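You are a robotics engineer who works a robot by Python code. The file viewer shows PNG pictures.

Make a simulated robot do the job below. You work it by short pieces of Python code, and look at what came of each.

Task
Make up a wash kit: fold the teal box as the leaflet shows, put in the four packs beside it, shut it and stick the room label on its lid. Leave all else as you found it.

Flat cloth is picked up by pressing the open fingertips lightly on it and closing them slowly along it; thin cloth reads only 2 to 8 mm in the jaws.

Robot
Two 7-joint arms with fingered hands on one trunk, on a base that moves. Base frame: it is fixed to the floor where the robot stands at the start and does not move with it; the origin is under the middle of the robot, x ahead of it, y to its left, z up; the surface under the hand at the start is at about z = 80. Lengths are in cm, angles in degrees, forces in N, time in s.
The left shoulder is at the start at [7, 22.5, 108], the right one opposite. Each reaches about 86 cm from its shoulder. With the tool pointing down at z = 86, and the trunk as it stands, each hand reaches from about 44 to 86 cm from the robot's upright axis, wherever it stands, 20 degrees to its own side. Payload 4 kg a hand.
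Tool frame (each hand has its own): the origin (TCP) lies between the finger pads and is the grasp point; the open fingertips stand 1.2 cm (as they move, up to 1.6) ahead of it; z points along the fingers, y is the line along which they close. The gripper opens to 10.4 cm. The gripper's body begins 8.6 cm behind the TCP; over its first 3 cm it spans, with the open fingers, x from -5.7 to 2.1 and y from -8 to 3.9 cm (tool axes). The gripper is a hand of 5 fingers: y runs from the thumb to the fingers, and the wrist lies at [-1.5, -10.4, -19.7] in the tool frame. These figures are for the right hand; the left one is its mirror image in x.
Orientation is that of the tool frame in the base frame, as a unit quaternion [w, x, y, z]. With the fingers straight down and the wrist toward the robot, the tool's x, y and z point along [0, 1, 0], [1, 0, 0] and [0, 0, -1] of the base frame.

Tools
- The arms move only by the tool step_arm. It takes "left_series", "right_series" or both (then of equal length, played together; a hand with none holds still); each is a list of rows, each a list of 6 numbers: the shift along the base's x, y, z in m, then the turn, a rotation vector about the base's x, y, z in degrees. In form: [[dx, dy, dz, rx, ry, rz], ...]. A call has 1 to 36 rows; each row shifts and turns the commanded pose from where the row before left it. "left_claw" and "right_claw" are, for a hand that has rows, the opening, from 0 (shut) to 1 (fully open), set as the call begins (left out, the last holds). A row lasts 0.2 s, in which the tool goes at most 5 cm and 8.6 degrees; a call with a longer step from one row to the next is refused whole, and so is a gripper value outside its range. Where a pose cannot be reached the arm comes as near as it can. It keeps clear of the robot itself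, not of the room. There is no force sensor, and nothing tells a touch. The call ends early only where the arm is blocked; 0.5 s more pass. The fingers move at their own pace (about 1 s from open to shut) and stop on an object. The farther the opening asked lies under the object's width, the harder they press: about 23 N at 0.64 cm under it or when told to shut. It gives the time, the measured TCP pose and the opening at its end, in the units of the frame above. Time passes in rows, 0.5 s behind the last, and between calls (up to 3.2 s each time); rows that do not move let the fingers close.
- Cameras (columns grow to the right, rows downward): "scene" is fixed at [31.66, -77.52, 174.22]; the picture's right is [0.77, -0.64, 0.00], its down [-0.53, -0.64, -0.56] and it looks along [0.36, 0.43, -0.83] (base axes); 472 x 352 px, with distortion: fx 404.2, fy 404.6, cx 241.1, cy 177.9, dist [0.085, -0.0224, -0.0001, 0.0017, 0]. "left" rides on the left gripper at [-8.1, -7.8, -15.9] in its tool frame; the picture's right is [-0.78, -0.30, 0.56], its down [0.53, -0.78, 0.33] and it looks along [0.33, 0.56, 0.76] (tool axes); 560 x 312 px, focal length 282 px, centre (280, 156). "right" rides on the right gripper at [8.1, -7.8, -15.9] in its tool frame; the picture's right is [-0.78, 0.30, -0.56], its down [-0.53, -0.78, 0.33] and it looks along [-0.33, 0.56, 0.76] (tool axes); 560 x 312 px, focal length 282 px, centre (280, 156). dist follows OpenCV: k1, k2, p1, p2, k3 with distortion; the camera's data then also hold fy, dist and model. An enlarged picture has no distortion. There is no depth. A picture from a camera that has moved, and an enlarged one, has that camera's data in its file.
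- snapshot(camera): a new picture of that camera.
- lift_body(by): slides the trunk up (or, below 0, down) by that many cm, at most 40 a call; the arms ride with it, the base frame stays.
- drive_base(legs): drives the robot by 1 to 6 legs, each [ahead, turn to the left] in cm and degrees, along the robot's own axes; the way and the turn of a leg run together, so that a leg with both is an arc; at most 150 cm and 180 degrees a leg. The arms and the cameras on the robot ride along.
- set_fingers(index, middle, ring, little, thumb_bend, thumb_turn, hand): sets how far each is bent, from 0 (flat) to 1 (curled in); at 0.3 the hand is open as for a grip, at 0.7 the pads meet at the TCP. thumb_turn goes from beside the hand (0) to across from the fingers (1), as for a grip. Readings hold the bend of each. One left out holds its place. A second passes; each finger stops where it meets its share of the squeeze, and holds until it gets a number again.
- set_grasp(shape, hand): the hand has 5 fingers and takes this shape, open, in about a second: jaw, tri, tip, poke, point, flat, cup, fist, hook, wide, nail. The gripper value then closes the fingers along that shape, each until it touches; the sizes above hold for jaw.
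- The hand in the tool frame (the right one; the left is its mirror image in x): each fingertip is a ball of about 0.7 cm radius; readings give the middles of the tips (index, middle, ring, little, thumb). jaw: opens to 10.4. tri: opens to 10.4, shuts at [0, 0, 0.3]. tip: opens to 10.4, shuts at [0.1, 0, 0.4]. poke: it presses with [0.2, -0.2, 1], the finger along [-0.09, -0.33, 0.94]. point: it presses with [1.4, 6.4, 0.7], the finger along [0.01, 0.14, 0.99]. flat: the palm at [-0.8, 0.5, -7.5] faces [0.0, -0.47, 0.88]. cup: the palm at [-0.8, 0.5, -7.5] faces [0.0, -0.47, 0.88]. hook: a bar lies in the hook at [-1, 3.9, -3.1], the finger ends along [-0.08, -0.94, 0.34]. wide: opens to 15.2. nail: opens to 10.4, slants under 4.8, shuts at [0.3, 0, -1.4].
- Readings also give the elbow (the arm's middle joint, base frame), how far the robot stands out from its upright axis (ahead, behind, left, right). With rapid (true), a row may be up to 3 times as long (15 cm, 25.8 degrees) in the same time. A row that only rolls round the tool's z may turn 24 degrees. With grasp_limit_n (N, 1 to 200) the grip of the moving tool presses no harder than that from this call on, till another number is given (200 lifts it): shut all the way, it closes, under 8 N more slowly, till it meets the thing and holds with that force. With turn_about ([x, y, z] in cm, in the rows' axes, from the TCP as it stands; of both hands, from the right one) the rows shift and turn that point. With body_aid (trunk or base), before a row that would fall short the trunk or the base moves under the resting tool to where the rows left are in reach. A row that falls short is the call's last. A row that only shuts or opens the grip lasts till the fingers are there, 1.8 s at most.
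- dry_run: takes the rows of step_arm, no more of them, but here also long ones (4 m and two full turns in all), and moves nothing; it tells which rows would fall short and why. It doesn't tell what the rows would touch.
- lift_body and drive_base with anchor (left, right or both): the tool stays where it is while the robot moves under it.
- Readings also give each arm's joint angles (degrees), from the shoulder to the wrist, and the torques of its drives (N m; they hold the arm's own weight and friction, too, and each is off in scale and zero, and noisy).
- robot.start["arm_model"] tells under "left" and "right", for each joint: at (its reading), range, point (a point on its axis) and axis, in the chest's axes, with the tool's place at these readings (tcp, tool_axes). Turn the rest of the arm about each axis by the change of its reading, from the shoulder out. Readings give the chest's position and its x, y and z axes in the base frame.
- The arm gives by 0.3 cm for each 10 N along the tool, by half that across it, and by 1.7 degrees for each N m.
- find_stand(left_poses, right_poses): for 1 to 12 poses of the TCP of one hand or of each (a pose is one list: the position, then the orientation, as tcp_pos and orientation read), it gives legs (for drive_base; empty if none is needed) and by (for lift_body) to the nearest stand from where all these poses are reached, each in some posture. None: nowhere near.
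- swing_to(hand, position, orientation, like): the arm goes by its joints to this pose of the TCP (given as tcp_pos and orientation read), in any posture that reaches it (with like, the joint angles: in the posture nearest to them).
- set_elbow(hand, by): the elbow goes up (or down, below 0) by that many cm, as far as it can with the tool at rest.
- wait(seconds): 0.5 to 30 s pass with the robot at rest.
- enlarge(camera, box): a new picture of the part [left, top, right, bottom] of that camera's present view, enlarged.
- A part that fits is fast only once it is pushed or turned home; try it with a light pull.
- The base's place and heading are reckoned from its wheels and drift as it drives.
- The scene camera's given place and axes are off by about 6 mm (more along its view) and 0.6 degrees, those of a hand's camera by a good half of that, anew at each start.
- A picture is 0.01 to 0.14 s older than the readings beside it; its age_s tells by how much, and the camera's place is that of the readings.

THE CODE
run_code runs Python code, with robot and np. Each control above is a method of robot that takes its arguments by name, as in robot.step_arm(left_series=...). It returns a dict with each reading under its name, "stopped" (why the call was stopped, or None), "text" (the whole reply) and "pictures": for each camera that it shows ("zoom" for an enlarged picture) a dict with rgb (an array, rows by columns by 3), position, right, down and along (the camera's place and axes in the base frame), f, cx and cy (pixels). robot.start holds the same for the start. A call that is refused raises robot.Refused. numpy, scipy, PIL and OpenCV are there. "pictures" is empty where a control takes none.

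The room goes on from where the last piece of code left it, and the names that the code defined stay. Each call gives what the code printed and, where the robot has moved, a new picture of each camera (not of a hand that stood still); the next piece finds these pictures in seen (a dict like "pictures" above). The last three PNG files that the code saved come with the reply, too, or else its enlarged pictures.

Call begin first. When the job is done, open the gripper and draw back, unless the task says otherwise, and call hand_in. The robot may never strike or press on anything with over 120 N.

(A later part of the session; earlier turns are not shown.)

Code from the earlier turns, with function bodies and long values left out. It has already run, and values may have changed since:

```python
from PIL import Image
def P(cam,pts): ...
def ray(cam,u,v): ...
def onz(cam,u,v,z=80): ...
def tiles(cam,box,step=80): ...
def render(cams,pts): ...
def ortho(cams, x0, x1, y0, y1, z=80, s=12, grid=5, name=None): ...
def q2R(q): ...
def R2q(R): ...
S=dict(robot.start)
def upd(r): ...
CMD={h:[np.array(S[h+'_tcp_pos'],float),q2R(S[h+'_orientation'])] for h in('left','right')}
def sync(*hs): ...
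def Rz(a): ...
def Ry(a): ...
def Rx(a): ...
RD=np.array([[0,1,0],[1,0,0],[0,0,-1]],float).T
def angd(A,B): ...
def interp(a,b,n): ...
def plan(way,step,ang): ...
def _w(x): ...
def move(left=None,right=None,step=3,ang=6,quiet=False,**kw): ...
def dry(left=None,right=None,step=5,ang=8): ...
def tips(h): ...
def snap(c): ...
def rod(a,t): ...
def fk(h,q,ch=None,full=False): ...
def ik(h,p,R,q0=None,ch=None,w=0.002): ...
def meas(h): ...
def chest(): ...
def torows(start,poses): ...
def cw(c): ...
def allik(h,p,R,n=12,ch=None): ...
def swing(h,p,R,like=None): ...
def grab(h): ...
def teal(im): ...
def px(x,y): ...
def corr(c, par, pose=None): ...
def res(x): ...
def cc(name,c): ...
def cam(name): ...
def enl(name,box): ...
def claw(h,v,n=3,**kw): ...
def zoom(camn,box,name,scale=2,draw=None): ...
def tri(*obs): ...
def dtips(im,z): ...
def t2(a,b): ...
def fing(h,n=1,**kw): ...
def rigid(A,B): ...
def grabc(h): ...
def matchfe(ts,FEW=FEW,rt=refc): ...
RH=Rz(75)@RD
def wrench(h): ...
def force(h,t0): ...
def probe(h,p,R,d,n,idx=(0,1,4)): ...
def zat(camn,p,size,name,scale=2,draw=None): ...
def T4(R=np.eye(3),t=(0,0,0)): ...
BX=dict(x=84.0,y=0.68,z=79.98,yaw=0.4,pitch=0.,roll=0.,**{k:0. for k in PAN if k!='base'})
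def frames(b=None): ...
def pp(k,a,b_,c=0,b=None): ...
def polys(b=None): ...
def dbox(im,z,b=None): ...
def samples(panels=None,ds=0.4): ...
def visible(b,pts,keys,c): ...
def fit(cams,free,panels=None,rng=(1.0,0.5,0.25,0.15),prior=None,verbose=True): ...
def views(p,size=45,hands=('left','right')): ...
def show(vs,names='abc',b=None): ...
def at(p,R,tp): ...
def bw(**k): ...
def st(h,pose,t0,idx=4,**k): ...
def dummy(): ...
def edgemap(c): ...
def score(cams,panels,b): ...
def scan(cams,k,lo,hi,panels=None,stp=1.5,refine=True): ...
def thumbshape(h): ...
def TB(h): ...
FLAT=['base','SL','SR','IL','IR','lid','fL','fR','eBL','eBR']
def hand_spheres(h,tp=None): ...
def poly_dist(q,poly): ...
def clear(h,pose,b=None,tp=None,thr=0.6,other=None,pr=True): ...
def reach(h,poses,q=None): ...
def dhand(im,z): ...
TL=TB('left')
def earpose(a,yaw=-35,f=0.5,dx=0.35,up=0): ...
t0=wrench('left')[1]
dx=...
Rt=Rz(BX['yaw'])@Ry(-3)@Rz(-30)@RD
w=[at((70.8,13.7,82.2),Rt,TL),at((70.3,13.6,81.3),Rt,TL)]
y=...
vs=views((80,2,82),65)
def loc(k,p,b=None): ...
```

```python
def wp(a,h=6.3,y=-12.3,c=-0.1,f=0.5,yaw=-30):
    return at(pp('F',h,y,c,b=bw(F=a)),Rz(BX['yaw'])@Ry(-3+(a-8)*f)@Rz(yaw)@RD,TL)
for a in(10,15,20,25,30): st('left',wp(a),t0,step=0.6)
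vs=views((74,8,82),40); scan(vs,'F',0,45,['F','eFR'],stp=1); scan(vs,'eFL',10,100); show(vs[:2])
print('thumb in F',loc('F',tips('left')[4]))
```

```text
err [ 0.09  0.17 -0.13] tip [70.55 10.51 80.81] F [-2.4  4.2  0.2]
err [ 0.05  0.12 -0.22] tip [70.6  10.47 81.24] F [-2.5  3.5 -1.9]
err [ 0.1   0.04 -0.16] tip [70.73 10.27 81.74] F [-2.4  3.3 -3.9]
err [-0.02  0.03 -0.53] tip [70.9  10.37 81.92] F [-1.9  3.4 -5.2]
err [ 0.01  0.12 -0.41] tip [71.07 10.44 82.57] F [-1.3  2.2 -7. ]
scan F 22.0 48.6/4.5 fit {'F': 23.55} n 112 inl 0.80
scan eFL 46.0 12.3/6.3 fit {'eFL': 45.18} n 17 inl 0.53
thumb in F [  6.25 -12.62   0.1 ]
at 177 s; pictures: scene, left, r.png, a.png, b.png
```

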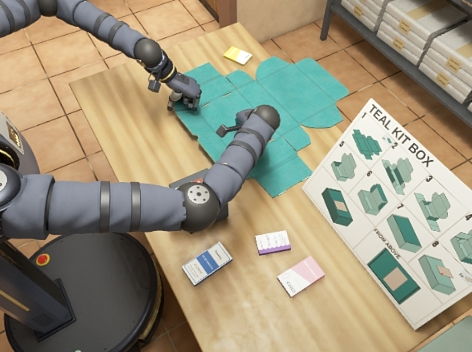

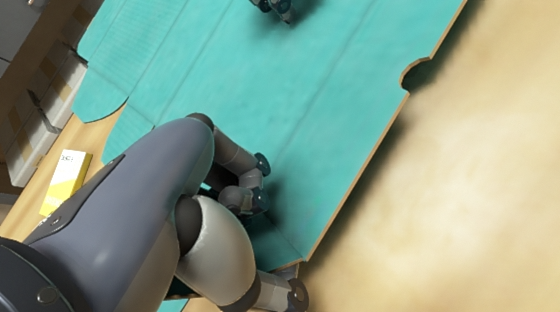

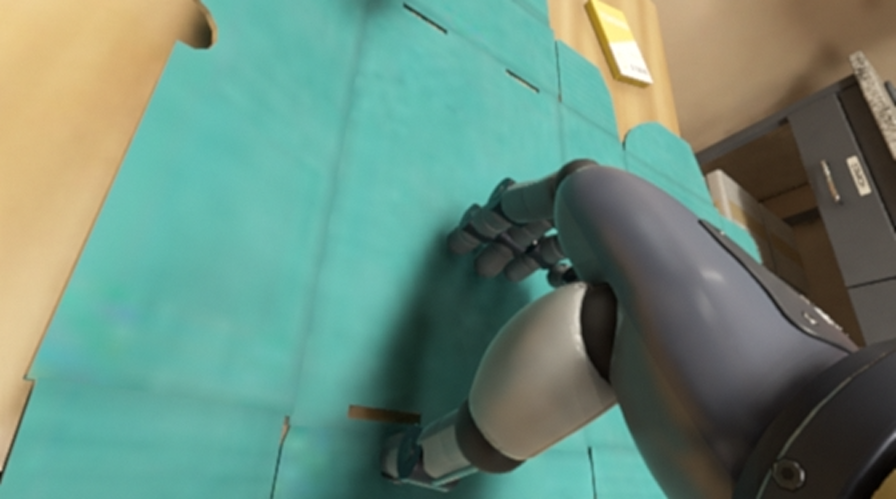

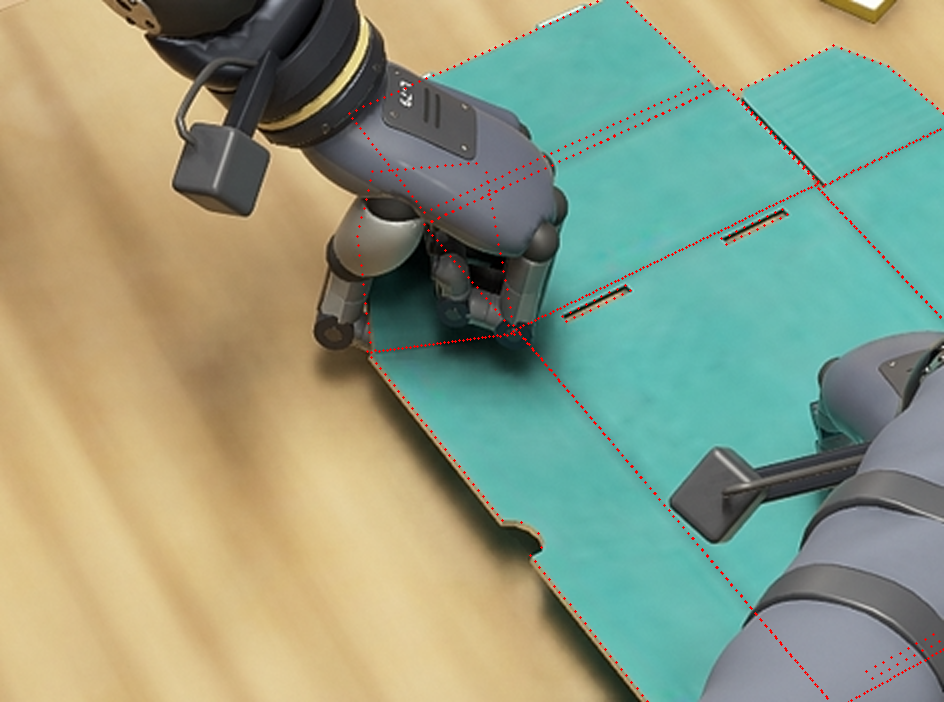

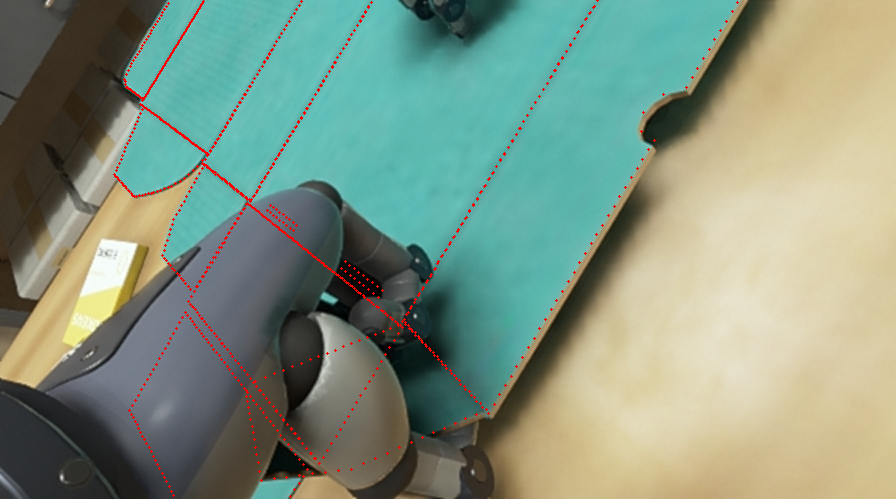

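```python
def wp(a,h=6.3,y=-12.3,c=-0.1,tilt=8,yaw=-30):
    return at(pp('F',h,y,c,b=bw(F=a)),Rz(BX['yaw'])@Ry(tilt)@Rz(yaw)@RD,TL)
for a,tl in((38,10),(46,12),(54,14),(62,16),(70,18)):
    st('left',wp(a,tilt=tl,yaw=-35,c=-0.2),t0,step=0.6)
vs=views((74,8,82),40); scan(vs,'F',20,85,['F','eFR'],stp=1.5)
Image.fromarray(vs[0]['rgb']).save('c.png')
p=CMD['left'][0]
move(left=[(p+[-2.5,0.5,0.5],None),(p+[-6,2,3],None),((64,10,92),Rz(-15)@RD)],step=1.5)
vs=views((74,4,82),45); scan(vs,'F',0,85,['F','eFR'],stp=1.5); scan(vs,'eFL',10,100); show(vs[:2])
```

```text
err [ 0.08  0.03 -0.42] tip [71.52 10.35 83.17] F [-0.6  2.7 -7.1]
err [-0.06  0.07 -0.48] tip [71.95 10.43 83.78] F [-1.6  2.2 -6.7]
err [-0.08  0.04 -0.41] tip [72.57 10.4  84.45] F [-1.2  3.1 -7.4]
err [-0.12  0.06 -0.42] tip [73.26 10.46 84.94] F [-1.4  3.4 -7.4]
err [-0.06  0.07 -0.41] tip [74.12 10.49 85.35] F [-2.   2.9 -6.2]
scan F 63.5 40.4/1.8 fit {'F': 64.42} n 125 inl 0.81
left at [64.19 10.03 91.7 ] err [ 0.19  0.03 -0.3 ] ang 0.4 q [82.1, 46.6, -91.9, 131.3, 45.2, -76.1, 75.5]
scan F 33.0 44.3/4.3 fit {'F': 35.05} n 130 inl 0.85
scan eFL 35.5 25.3/10.5 fit {'eFL': 35.79} n 27 inl 0.93
at 184 s; pictures: scene, left, r.png, a.png, b.png
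```

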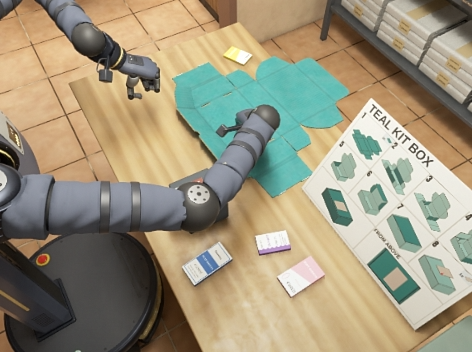

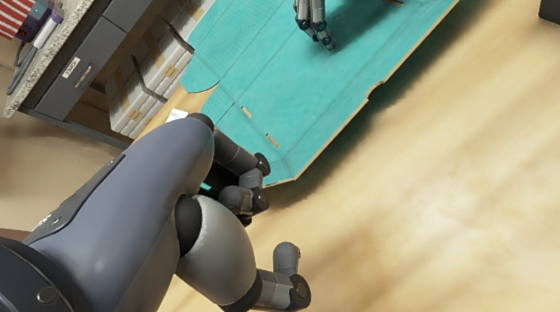

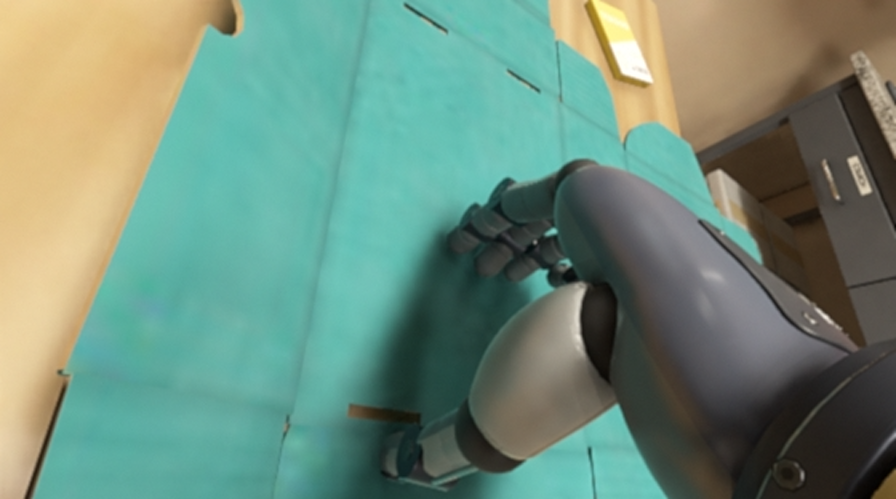

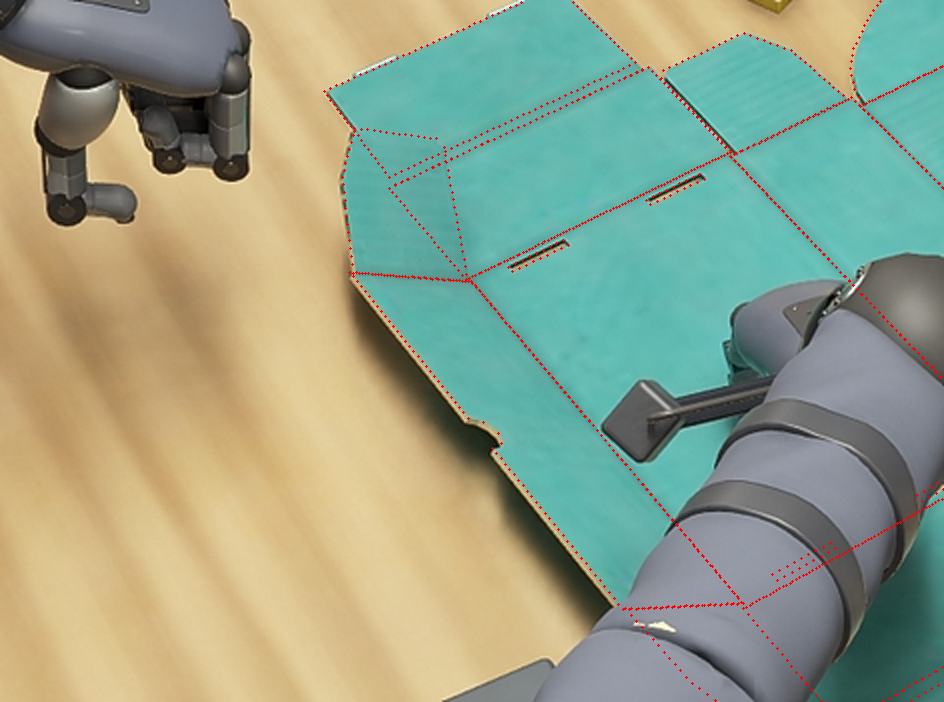

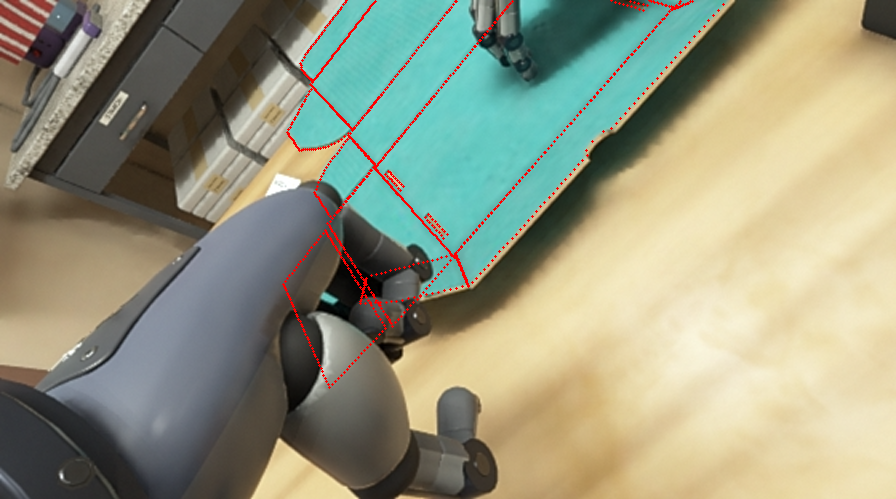

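```python
move(right=[((82.5,-9.5,83),RH),((86.5,-8.5,82.5),Rz(70)@RD)],step=2)
move(right=((86.5,-8.5,80.6),Rz(70)@RD),step=0.7)
def wp(a,h=6.2,y=-5,c=-0.9,tilt=0,yaw=0):
    return at(pp('F',h,y,c,b=bw(F=a)),Rz(BX['yaw'])@Ry(tilt)@Rz(yaw)@RD,TL)
for a in(30,60,92): clear('left',wp(a),bw(F=max(a,35)))
p=wp(28); move(left=[(p[0]+[-4,0,3],p[1]),(p[0]+[-3,0,0],p[1]),p],step=2)
move(left=[wp(a) for a in range(36,93,8)],step=1)
vs=views((76,4,82),45); fit(vs,['x','y','yaw'],FLAT,rng=(.7,.4,.2)); scan(vs,'F',70,110,['F','eFR'],stp=1.5)
p=CMD['left'][0]
move(left=[wp(75),wp(55),(p+[-8,2,3],None)],step=1.5)
vs=views((76,4,82),45); scan(vs,'F',40,95,['F','eFR'],stp=1.5); scan(vs,'eFL',10,100); show(vs[:1])
```

```text
right at [86.42 -8.64 82.29] err [-0.08 -0.14 -0.21] ang 0.3 q [73.6, 19.3, -83.5, 47.7, 107.5, -54.9, -53.5]
right at [86.62 -8.4  81.34] err [0.12 0.1  0.74] ang 0.8 q [72.4, 18.1, -82.4, 45.0, 107.7, -54.6, -56.0]
mid2/F:0.5 mid3/F:0.5
thT/F:0.1
thT/F:0.1 mid2/F:0.4 mid3/F:0.4 ind2/F:0.6 ind3/F:0.6
left at [74.39  2.78 80.45] err [ 0.29 -0.23 -0.16] ang 0.4 q [71.5, 22.6, -95.6, 97.3, 33.8, -75.5, 87.5]
left at [79.52  3.18 84.48] err [ 0.22 -0.04 -0.24] ang 0.3 q [75.8, 21.0, -92.3, 89.5, 40.0, -73.2, 80.0]
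fit {'x': 85.42, 'y': -1.37, 'yaw': 0.07} n 425 inl 0.79
scan F 83.5 40.5/8.5 fit {'F': 82.54} n 94 inl 0.73
left at [71.36  5.04 87.51] err [ 0.06 -0.18 -0.21] ang 0.1 q [77.7, 29.4, -92.7, 111.1, 39.8, -82.2, 86.6]
scan F 49.0 43.2/5.2 fit {'F': 49.33} n 111 inl 0.59
scan eFL 35.5 10.5/4.0 fit {'eFL': 32.63} n 8 inl 0.88
at 194 s; pictures: scene, right, left, l.png, r.png, a.png
```

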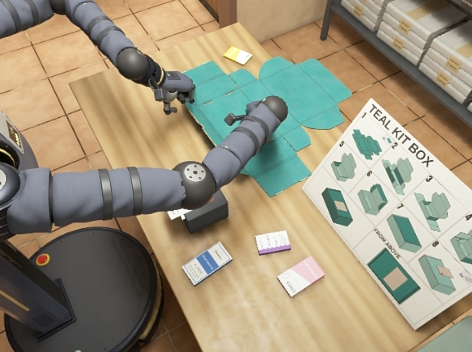

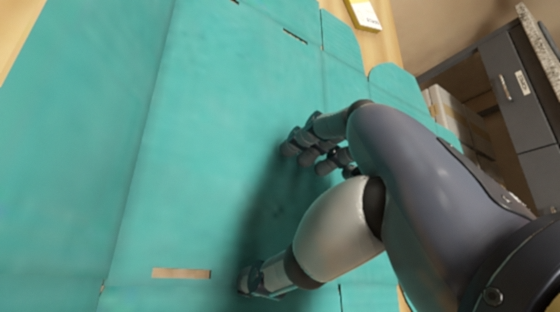

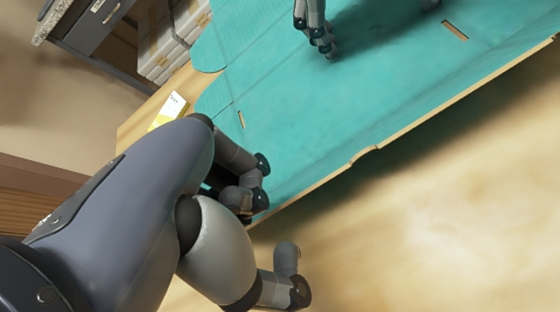

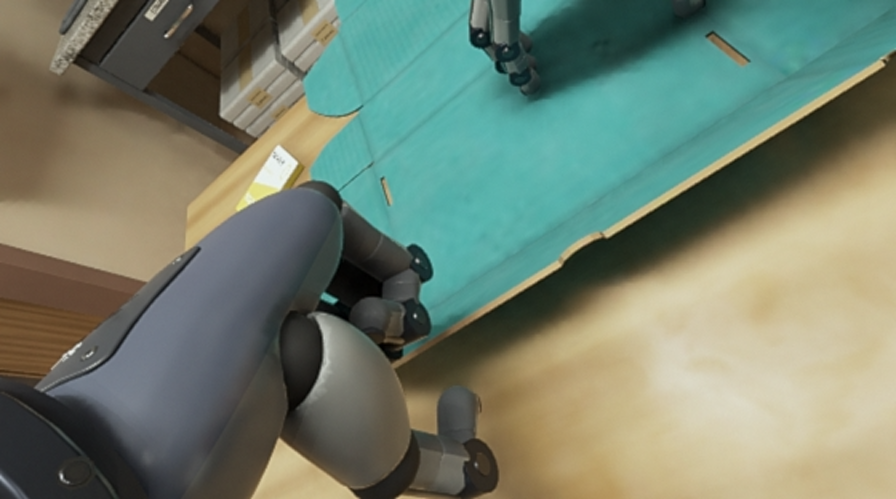

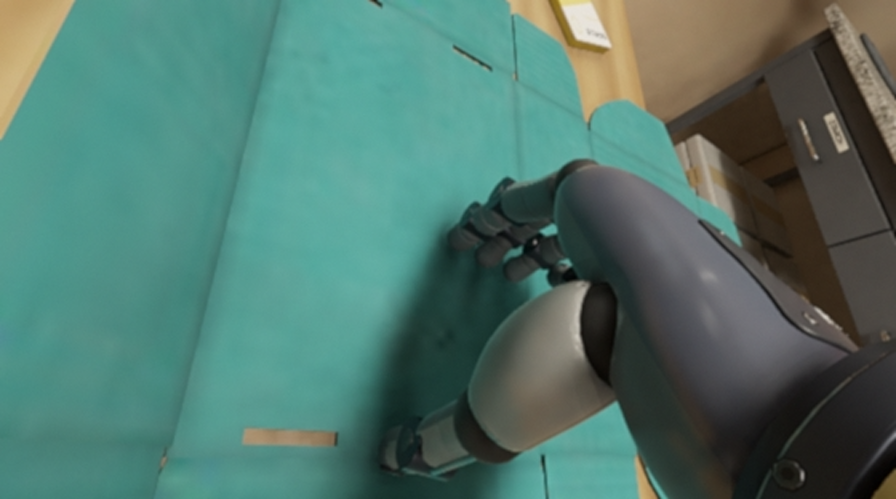

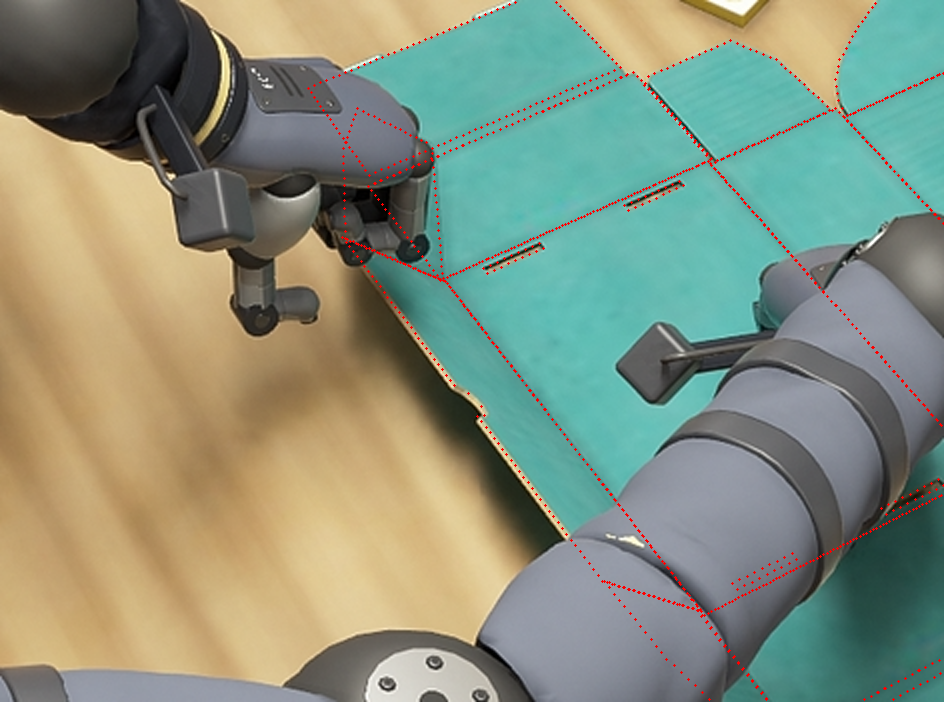

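```python
move(left=((66,9,93),Ry(-25)@RD),step=2.5)
upd(robot.set_grasp(hand='left',shape='jaw')); claw('left',0.6,n=8)
print(S['left_fingertips'])
SHUT=np.array([[-0.6,0.75,0.4],[1.1,0.75,0.4],[2.7,0.8,0],[4.2,1,-1.2],[0,-0.85,0.3]])
def pinchF(a,h=5.3,y=-10.7,lag=0,c=0):
    return (pp('F',h,y,c,b=bw(F=a)),Rz(BX['yaw'])@Ry(a-90+lag)@RD)
clear('left',pinchF(49,lag=10))
for a,lag in((49,10),(90,0),(130,-10)): clear('left',pinchF(a,lag=lag),bw(F=a,eFL=0),tp=SHUT)
reach('left',[pinchF(49,lag=10),pinchF(90),pinchF(130,lag=-10)])
clear('right',CMD['right'],bw(F=132,eFL=0))
```

```text
left at [66.03  9.02 92.84] err [ 0.03  0.02 -0.16] ang 0.5 q [77.2, 38.1, -100.7, 137.3, 8.7, -97.1, 99.9]
[[-0.62, 3.79, 0.44], [1.05, 3.79, 0.43], [2.7, 3.96, -0.12], [4.23, 4.11, -1.26], [0.02, -3.91, 0.32]]

indT/F:-0.2 midT/F:-0.2 midT/eFL:-0.2 rinT/eFL:-0.0 thT/F:0.1 litT/eFL:0.4 th3/F:0.6 thT/eFL:0.6
indT/F:-0.1 midT/F:-0.1 midT/eFL:-0.1 thT/F:0.0 rinT/eFL:-0.0 litT/eFL:0.2 thT/eFL:0.6
indT/F:-0.0 thT/F:-0.0 midT/F:-0.0 midT/eFL:-0.0 rinT/eFL:-0.0 litT/eFL:-0.0 thT/eFL:0.5 lit3/eFL:0.6
  ik [ 38.  35. -70. 116. -18. -75.  78.] e 0.0 a 0.0 elbow [44. 40. 94.]
  ik [ 60.  31. -70. 100.  32. -80.  64.] e 0.0 a 0.0 elbow [ 52.  37. 102.]
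  ik [ 76.  16. -82.  58.  72. -81.  42.] e 0.0 a 0.0 elbow [ 57.  30. 109.]
midT/base:-0.7 indT/base:-0.6 thT/base:-0.5 midT/table:-0.5 indT/table:-0.4 thT/SR:-0.3 thT/table:-0.3 rinT/base:-0.2 rinT/table:-0.0 mid3/base:0.3 th1/F:0.3 ind3/base:0.4 th1/eFR:0.4 th3/base:0.5 th2/F:0.5 th3/SR:0.5 mid3/table:0.5 ind3/table:0.6
at 200 s; pictures: scene, right, left
```

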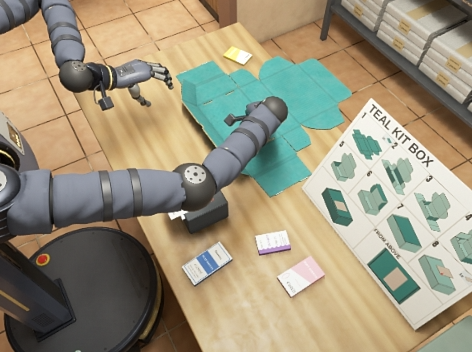

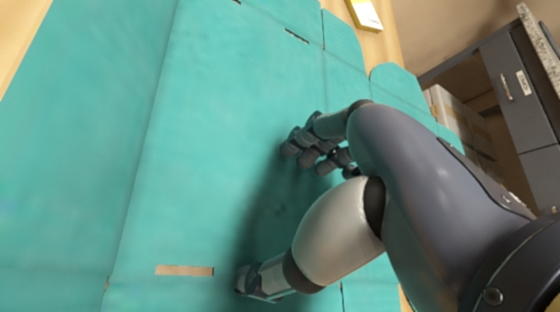

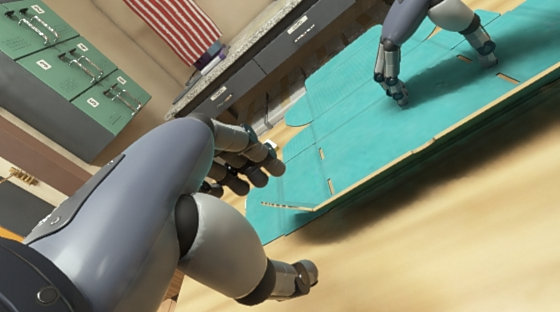

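```python
RH=Rz(78)@RD
move(right=[((86.5,-8.5,82.5),None),((87.4,-8.5,82.2),RH)],step=2)
move(right=((87.4,-8.5,79.9),RH),step=0.7)
claw('left',0.7)
vs=views((78,2,82),55); fit(vs,['x','y','yaw'],FLAT,rng=(.7,.4,.2)); scan(vs,'F',40,70,['F','eFR'],stp=1.5); scan(vs,'eFL',10,60)
def back(p,d): return (p[0]-p[1][:,2]*d,p[1])
p=pinchF(66,lag=4)
for d in(6,3,1.5,0): clear('left',back(p,d))
move(left=[back(p,7),p],step=2)
claw('left',0.0,n=6,grasp_limit_n=20)
print(S['left_grip_width'],S['left_fingertips'])
t0=wrench('left')[1]
for a in(78,90): st('left',pinchF(a,lag=0),t0,step=0.7)
vs=views((78,6,82),40); scan(vs,'F',70,110,['F','eFR'],stp=1.5); scan(vs,'eFL',-20,50); show(vs[:2])
```

```text
right at [87.46 -8.66 82.05] err [ 0.06 -0.16 -0.15] ang 0.3 q [73.9, 12.2, -79.2, 32.5, 110.1, -63.9, -69.2]
right at [87.56 -8.24 81.21] err [0.16 0.26 1.31] ang 0.7 q [72.9, 10.5, -78.0, 29.1, 110.2, -63.4, -71.9]
fit {'x': 85.48, 'y': -1.33, 'yaw': -0.01} n 725 inl 0.78
scan F 49.0 48.9/11.2 fit {'F': 49.65} n 132 inl 0.92
scan eFL 32.5 55.5/19.1 fit {'eFL': 31.28} n 60 inl 0.53




left at [75.74  9.26 84.78] err [ 0.06 -0.11 -0.04] ang 0.4 q [73.2, 35.9, -101.8, 112.2, 9.4, -74.2, 97.3]
0.08 [[-0.71, -0.17, 0.31], [1.08, -0.02, 0.29], [2.79, 0.26, -0.01], [4.38, 4.07, -1.21], [-0.15, -1.38, 0.08]]
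err [-0.11 -0.15 -0.01] tip [75.3   9.27 84.64] F [-2.6 -0.5  0.5]
err [-0.08 -0.04 -0.07] tip [76.35  9.37 84.99] F [-1.3 -0.6 -0.7]
scan F 80.5 37.6/5.2 fit {'F': 80.92} n 103 inl 0.71
scan eFL 49.0 17.4/4.8 fit {'eFL': 47.7} n 27 inl 0.81
at 214 s; pictures: scene, right, left, r.png, a.png, b.png
```

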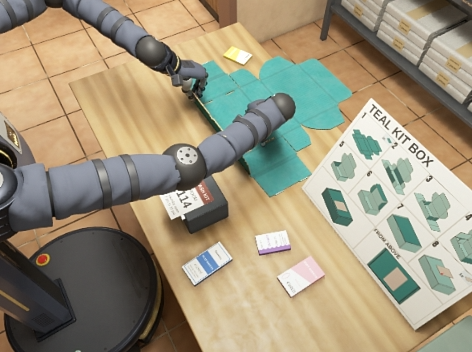

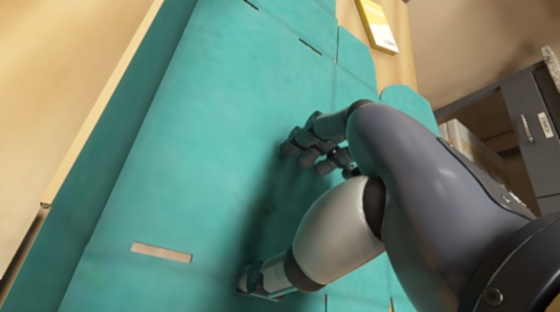

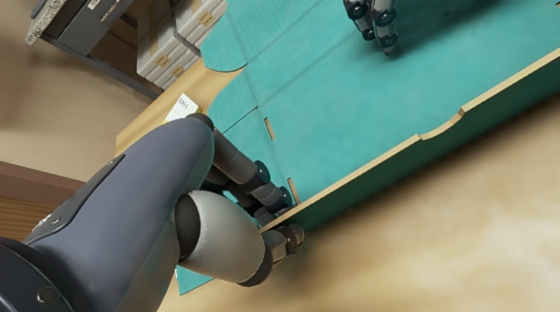

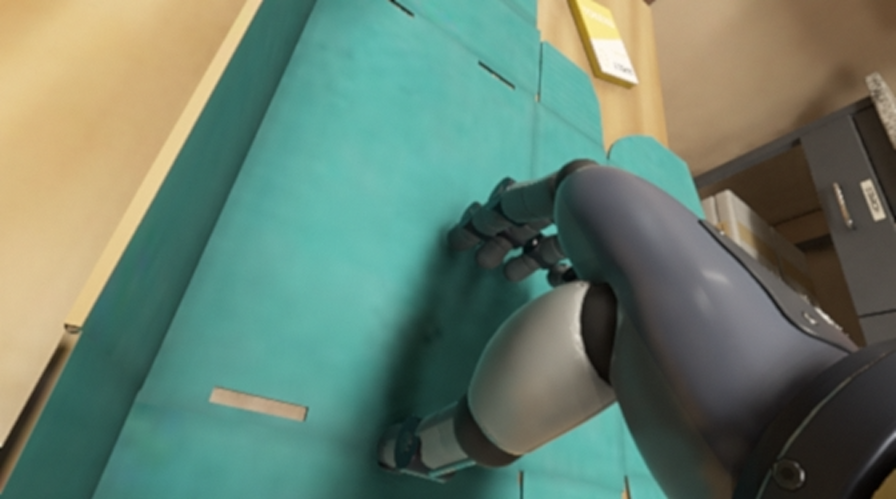

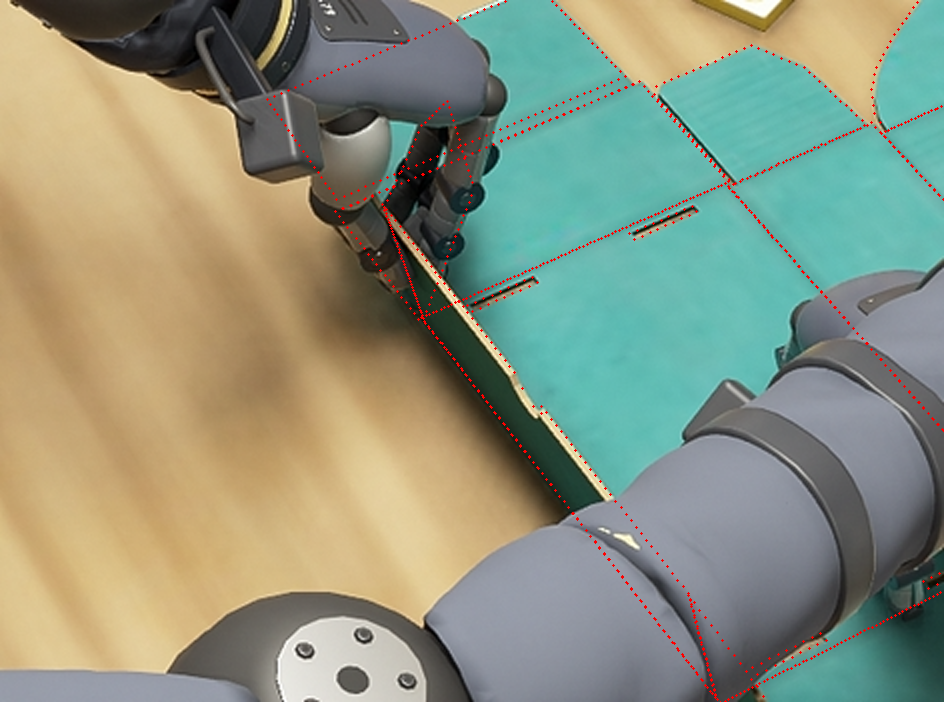

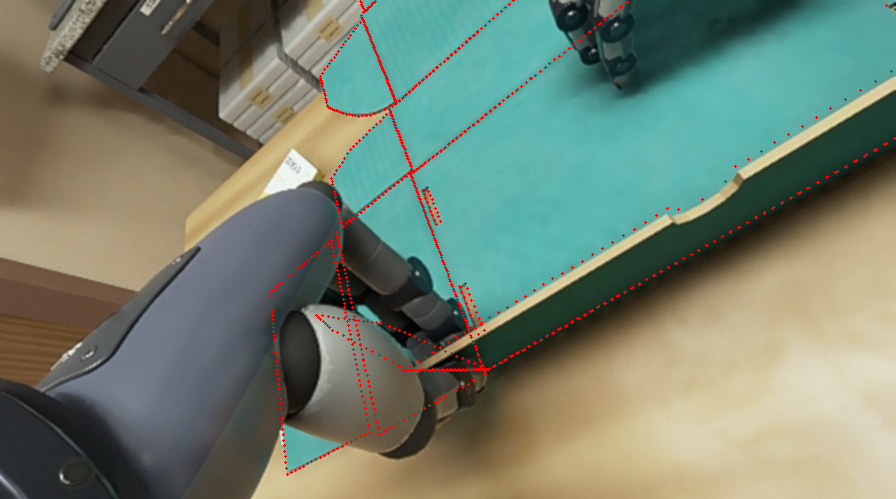

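```python
def pinchF(a,h=5.3,y=-10.7,lag=0,c=0.75,yw=6):
    return (pp('F',h,y,c,b=bw(F=a)),Rz(BX['yaw'])@Ry(a-90+lag)@Rz(yw)@RD)
for a,lag in((90,0),(100,-2),(108,-4),(115,-6),(122,-8),(129,-10)): st('left',pinchF(a,lag=lag),t0,step=0.7)
print(S['left_fingertips'])
BX['eFL']=0
vs=views((80,4,82),45); fit(vs,['x','y','yaw'],FLAT,rng=(.7,.4,.2)); scan(vs,'F',105,140,['F','eFR'],stp=1.5); show(vs)
```

```text
err [-0.06 -0.02  0.09] tip [77.13  9.24 85.14] F [-2.4  0.9  1.1]
err [0.   0.02 0.09] tip [78.08  9.29 85.13] F [-1.3  1.6  0.1]
err [0.08 0.06 0.07] tip [78.86  9.34 84.98] F [-1.5  2.4  0.3]
err [0.08 0.02 0.18] tip [79.44  9.29 84.9 ] F [-0.1  3.4  0.3]
err [0.18 0.06 0.21] tip [80.09  9.33 84.66] F [ 0.3  2.2 -0.1]
err [ 0.18 -0.02  0.13] tip [80.6   9.25 84.24] F [-1.3  4.1  0.1]
[[-0.49, -0.2, 0.18], [1.02, -0.04, 0.19], [2.8, 0.32, 0.12], [4.38, 4.07, -1.21], [0.04, -1.4, 0.22]]
fit {'x': 85.54, 'y': -1.35, 'yaw': -0.15} n 470 inl 0.69
scan F 127.5 51.6/10.5 fit {'F': 126.74} n 143 inl 0.90
at 218 s; pictures: scene, left, a.png, b.png, c.png
```

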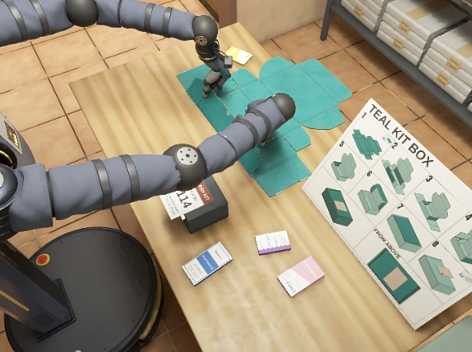

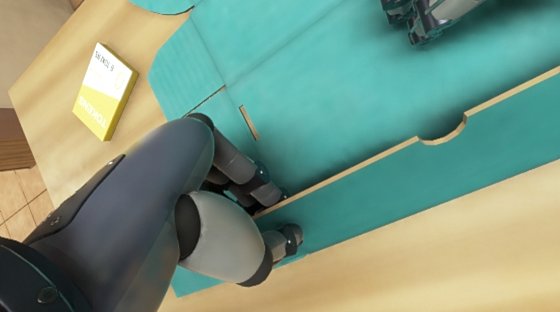

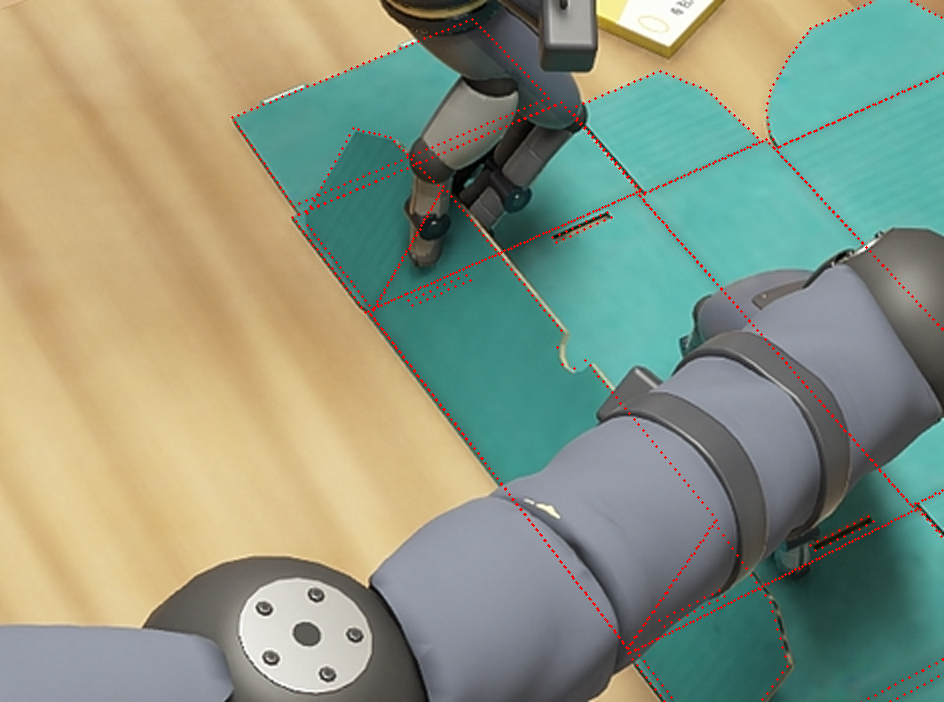

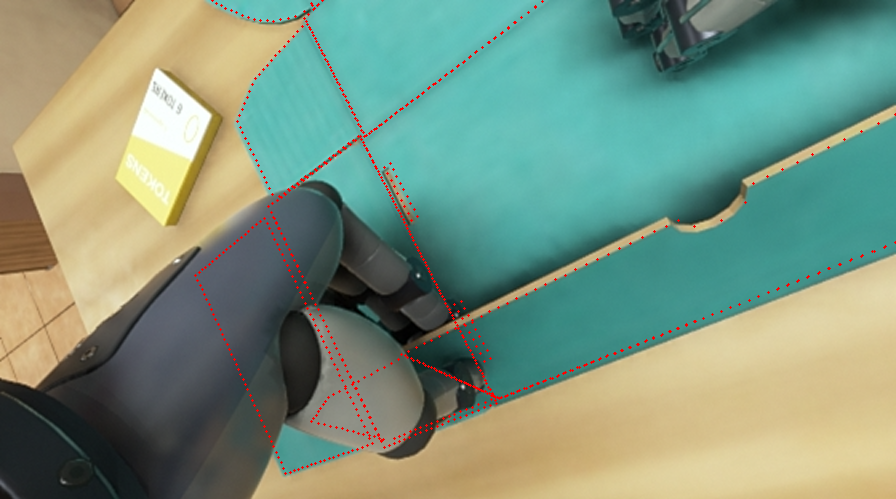

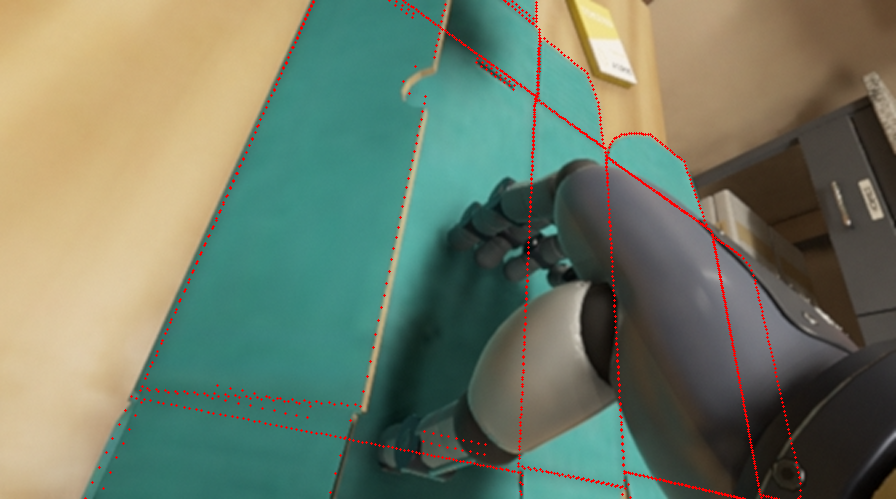

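```python
move(left=[pinchF(a,lag=l) for a,l in((120,-8),(110,-4),(100,-2),(92,0))],step=0.8)
claw('left',0.6,n=6)
vs=views((80,4,82),45); scan(vs,'F',70,110,['F','eFR'],stp=1.5); scan(vs,'eFL',-10,50); scan(vs,'eFR',-20,20); show(vs[:2])
```

```text
left at [79.1   9.35 85.31] err [ 0.25 -0.02  0.06] ang 0.5 q [81.7, 29.3, -98.1, 94.1, 46.2, -70.3, 81.7]
scan F 86.5 46.8/7.6 fit {'F': 86.67} n 117 inl 0.74
scan eFL -1.0 21.3/8.7 fit {'eFL': -1.14} n 27 inl 0.52
scan eFR -0.5 23.0/6.1 fit {'eFR': -0.12} n 26 inl 0.88
at 223 s; pictures: scene, left, r.png, a.png, b.png
```

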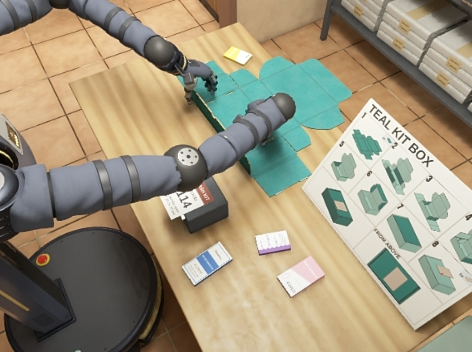

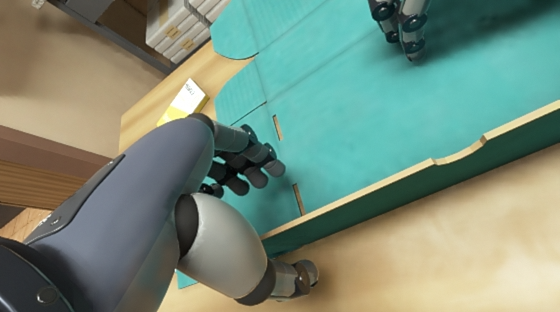

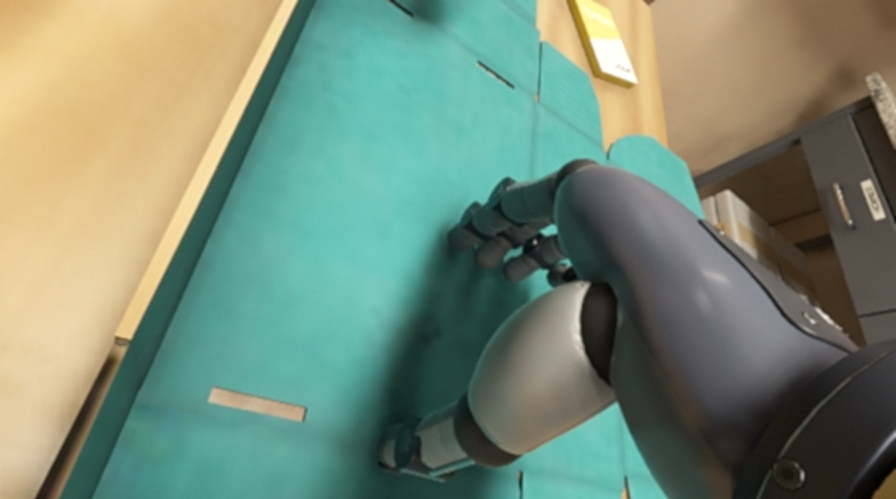

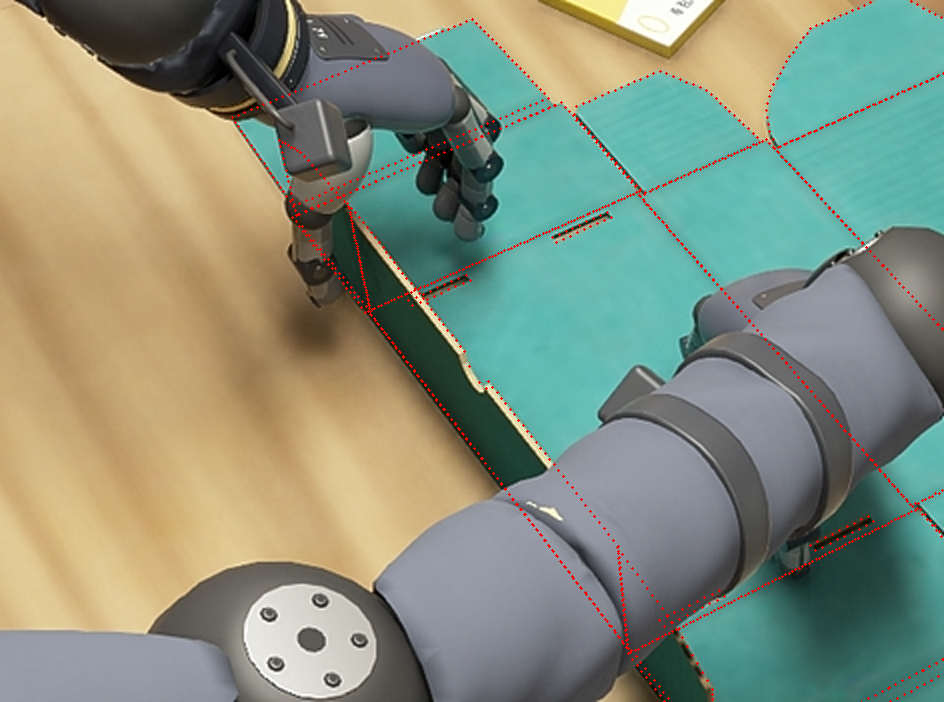

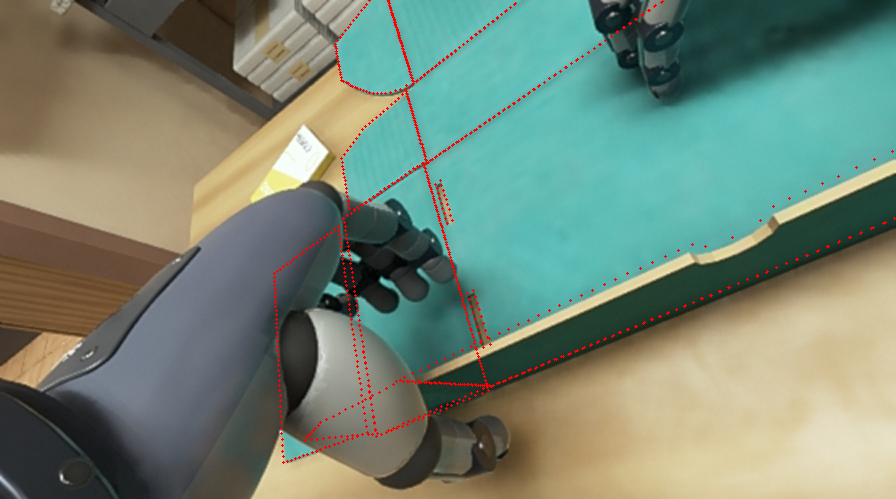

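```python
move(left=pinchF(88),step=1,quiet=True)
claw('left',0.0,n=6,grasp_limit_n=20)
move(left=[pinchF(a,lag=l) for a,l in((100,-2),(108,-4),(115,-6),(122,-8),(129,-10),(134,-11))],step=0.7)
vs=views((80,4,82),45); scan(vs,'F',115,145,['F','eFR'],stp=1.5)
move(left=[pinchF(a,lag=l) for a,l in((120,-8),(110,-4),(100,-2),(92,0))],step=0.8)
claw('left',0.6,n=6)
move(left=[back(CMD['left'],6),((72,8,97),RD)],right=[((87,-8.5,84),None),((83,-10,94),Rz(60)@RD),((72,-16,99),Rz(30)@RD)],step=2.5)
vs=views((80,0,82),60); fit(vs,['x','y','yaw'],FLAT,rng=(.7,.4,.2)); scan(vs,'F',70,110,['F','eFR'],stp=1.5); scan(vs,'eFL',-10,50); scan(vs,'eFR',-20,20); show(vs)
```

```text
left at [82.2   9.39 83.27] err [ 0.07  0.03 -0.  ] ang 0.3 q [79.8, 9.3, -91.1, 44.0, 79.7, -80.1, 40.8]
scan F 133.0 54.1/27.5 fit {'F': 134.3} n 139 inl 0.68
left at [78.9   9.45 84.95] err [ 0.05  0.08 -0.3 ] ang 0.6 q [83.2, 29.3, -100.6, 94.5, 46.7, -69.0, 83.3]
left at [72.24  7.94 96.82] err [ 0.24 -0.06 -0.18] ang 0.2 q [93.0, 34.7, -93.5, 114.5, 54.8, -81.7, 83.5]
right at [ 72.13 -16.1   98.83] err [ 0.13 -0.1  -0.17] ang 0.3 q [94.4, 55.0, -91.8, 115.0, 72.3, -59.0, 35.6]
fit {'x': 85.76, 'y': -1.28, 'yaw': -0.96} n 700 inl 0.76
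scan F 91.0 90.6/32.4 fit {'F': 92.39} n 236 inl 0.82
scan eFL -2.5 65.4/8.0 fit {'eFL': -3.42} n 80 inl 0.91
scan eFR -0.5 90.3/43.2 fit {'eFR': -1.16} n 109 inl 0.66
at 239 s; pictures: scene, right, left, a.png, b.png, c.png
```

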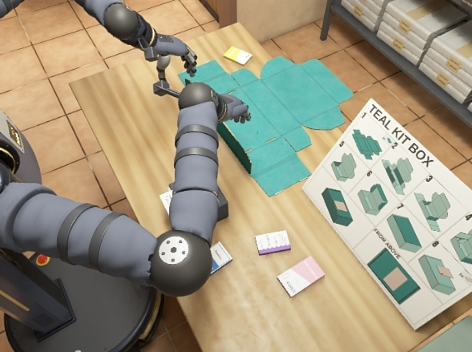

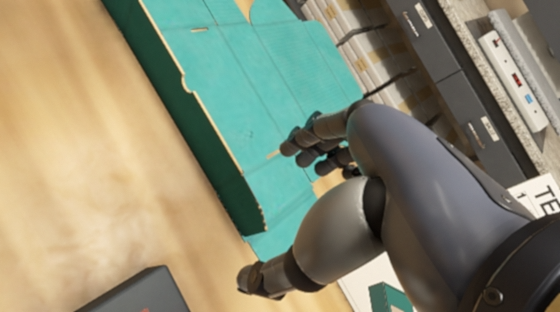

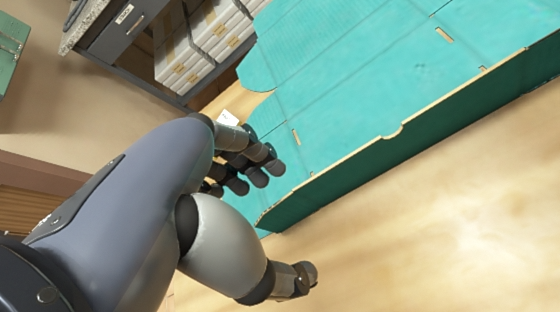

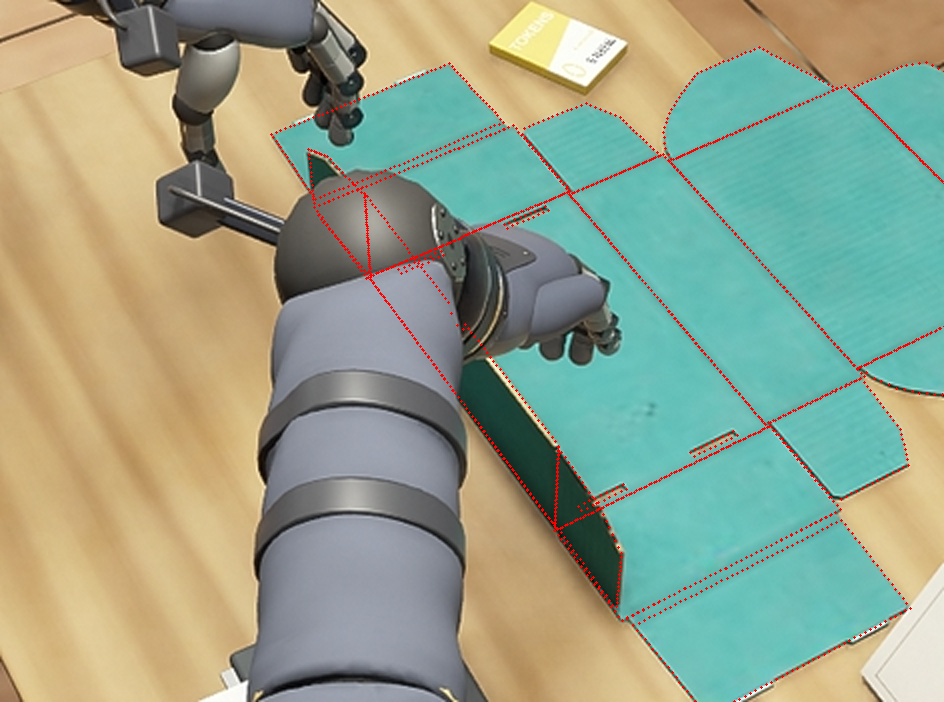

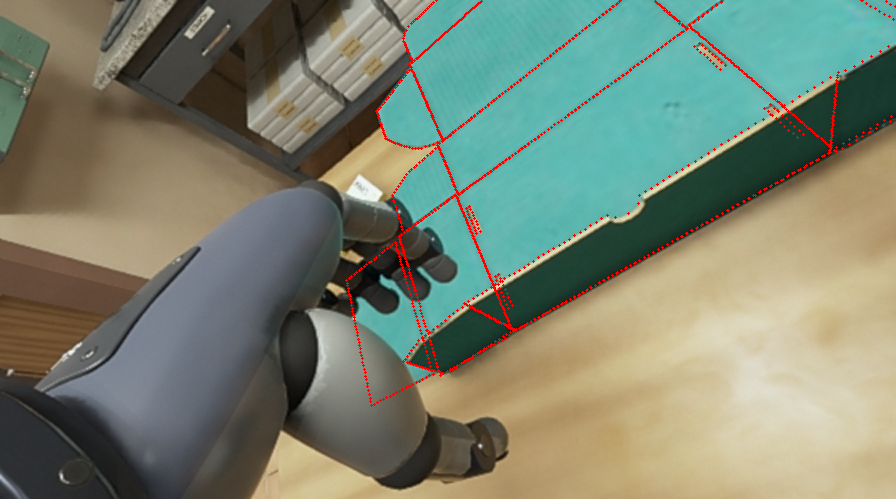

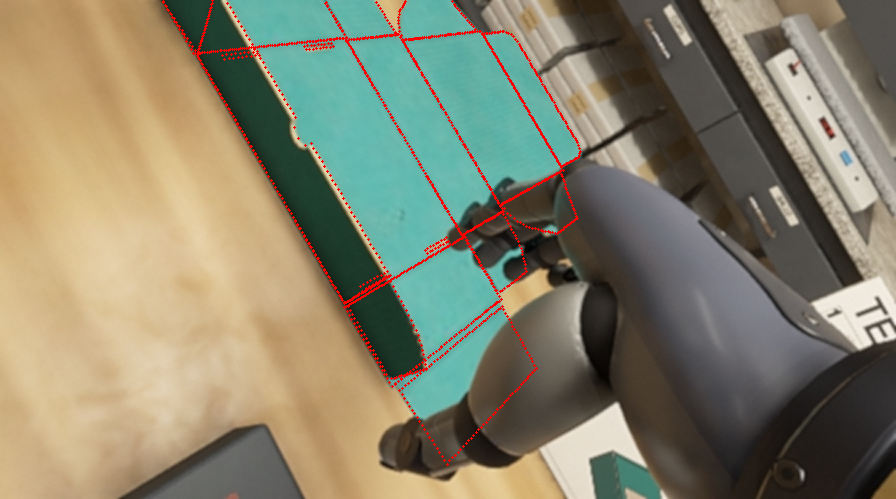

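```python
move(left=((78,26,98),Rz(-10)@Ry(-15)@RD),right=((64,-18,102),Rz(15)@RD),step=3.5,ang=8)
zat('scene',(101,23,81),22,'a.png');zat('left',(101,23,81),22,'b.png');
```

```text
left at [78.16 25.85 97.93] err [ 0.16 -0.15 -0.07] ang 0.4 q [89.5, 66.0, -94.3, 114.1, 47.6, -48.3, 55.5]
right at [ 63.95 -18.06 101.86] err [-0.05 -0.06 -0.14] ang 0.3 q [98.6, 62.7, -89.4, 134.3, 67.0, -73.2, 60.7]
at 240 s; pictures: scene, right, left, a.png, b.png
```

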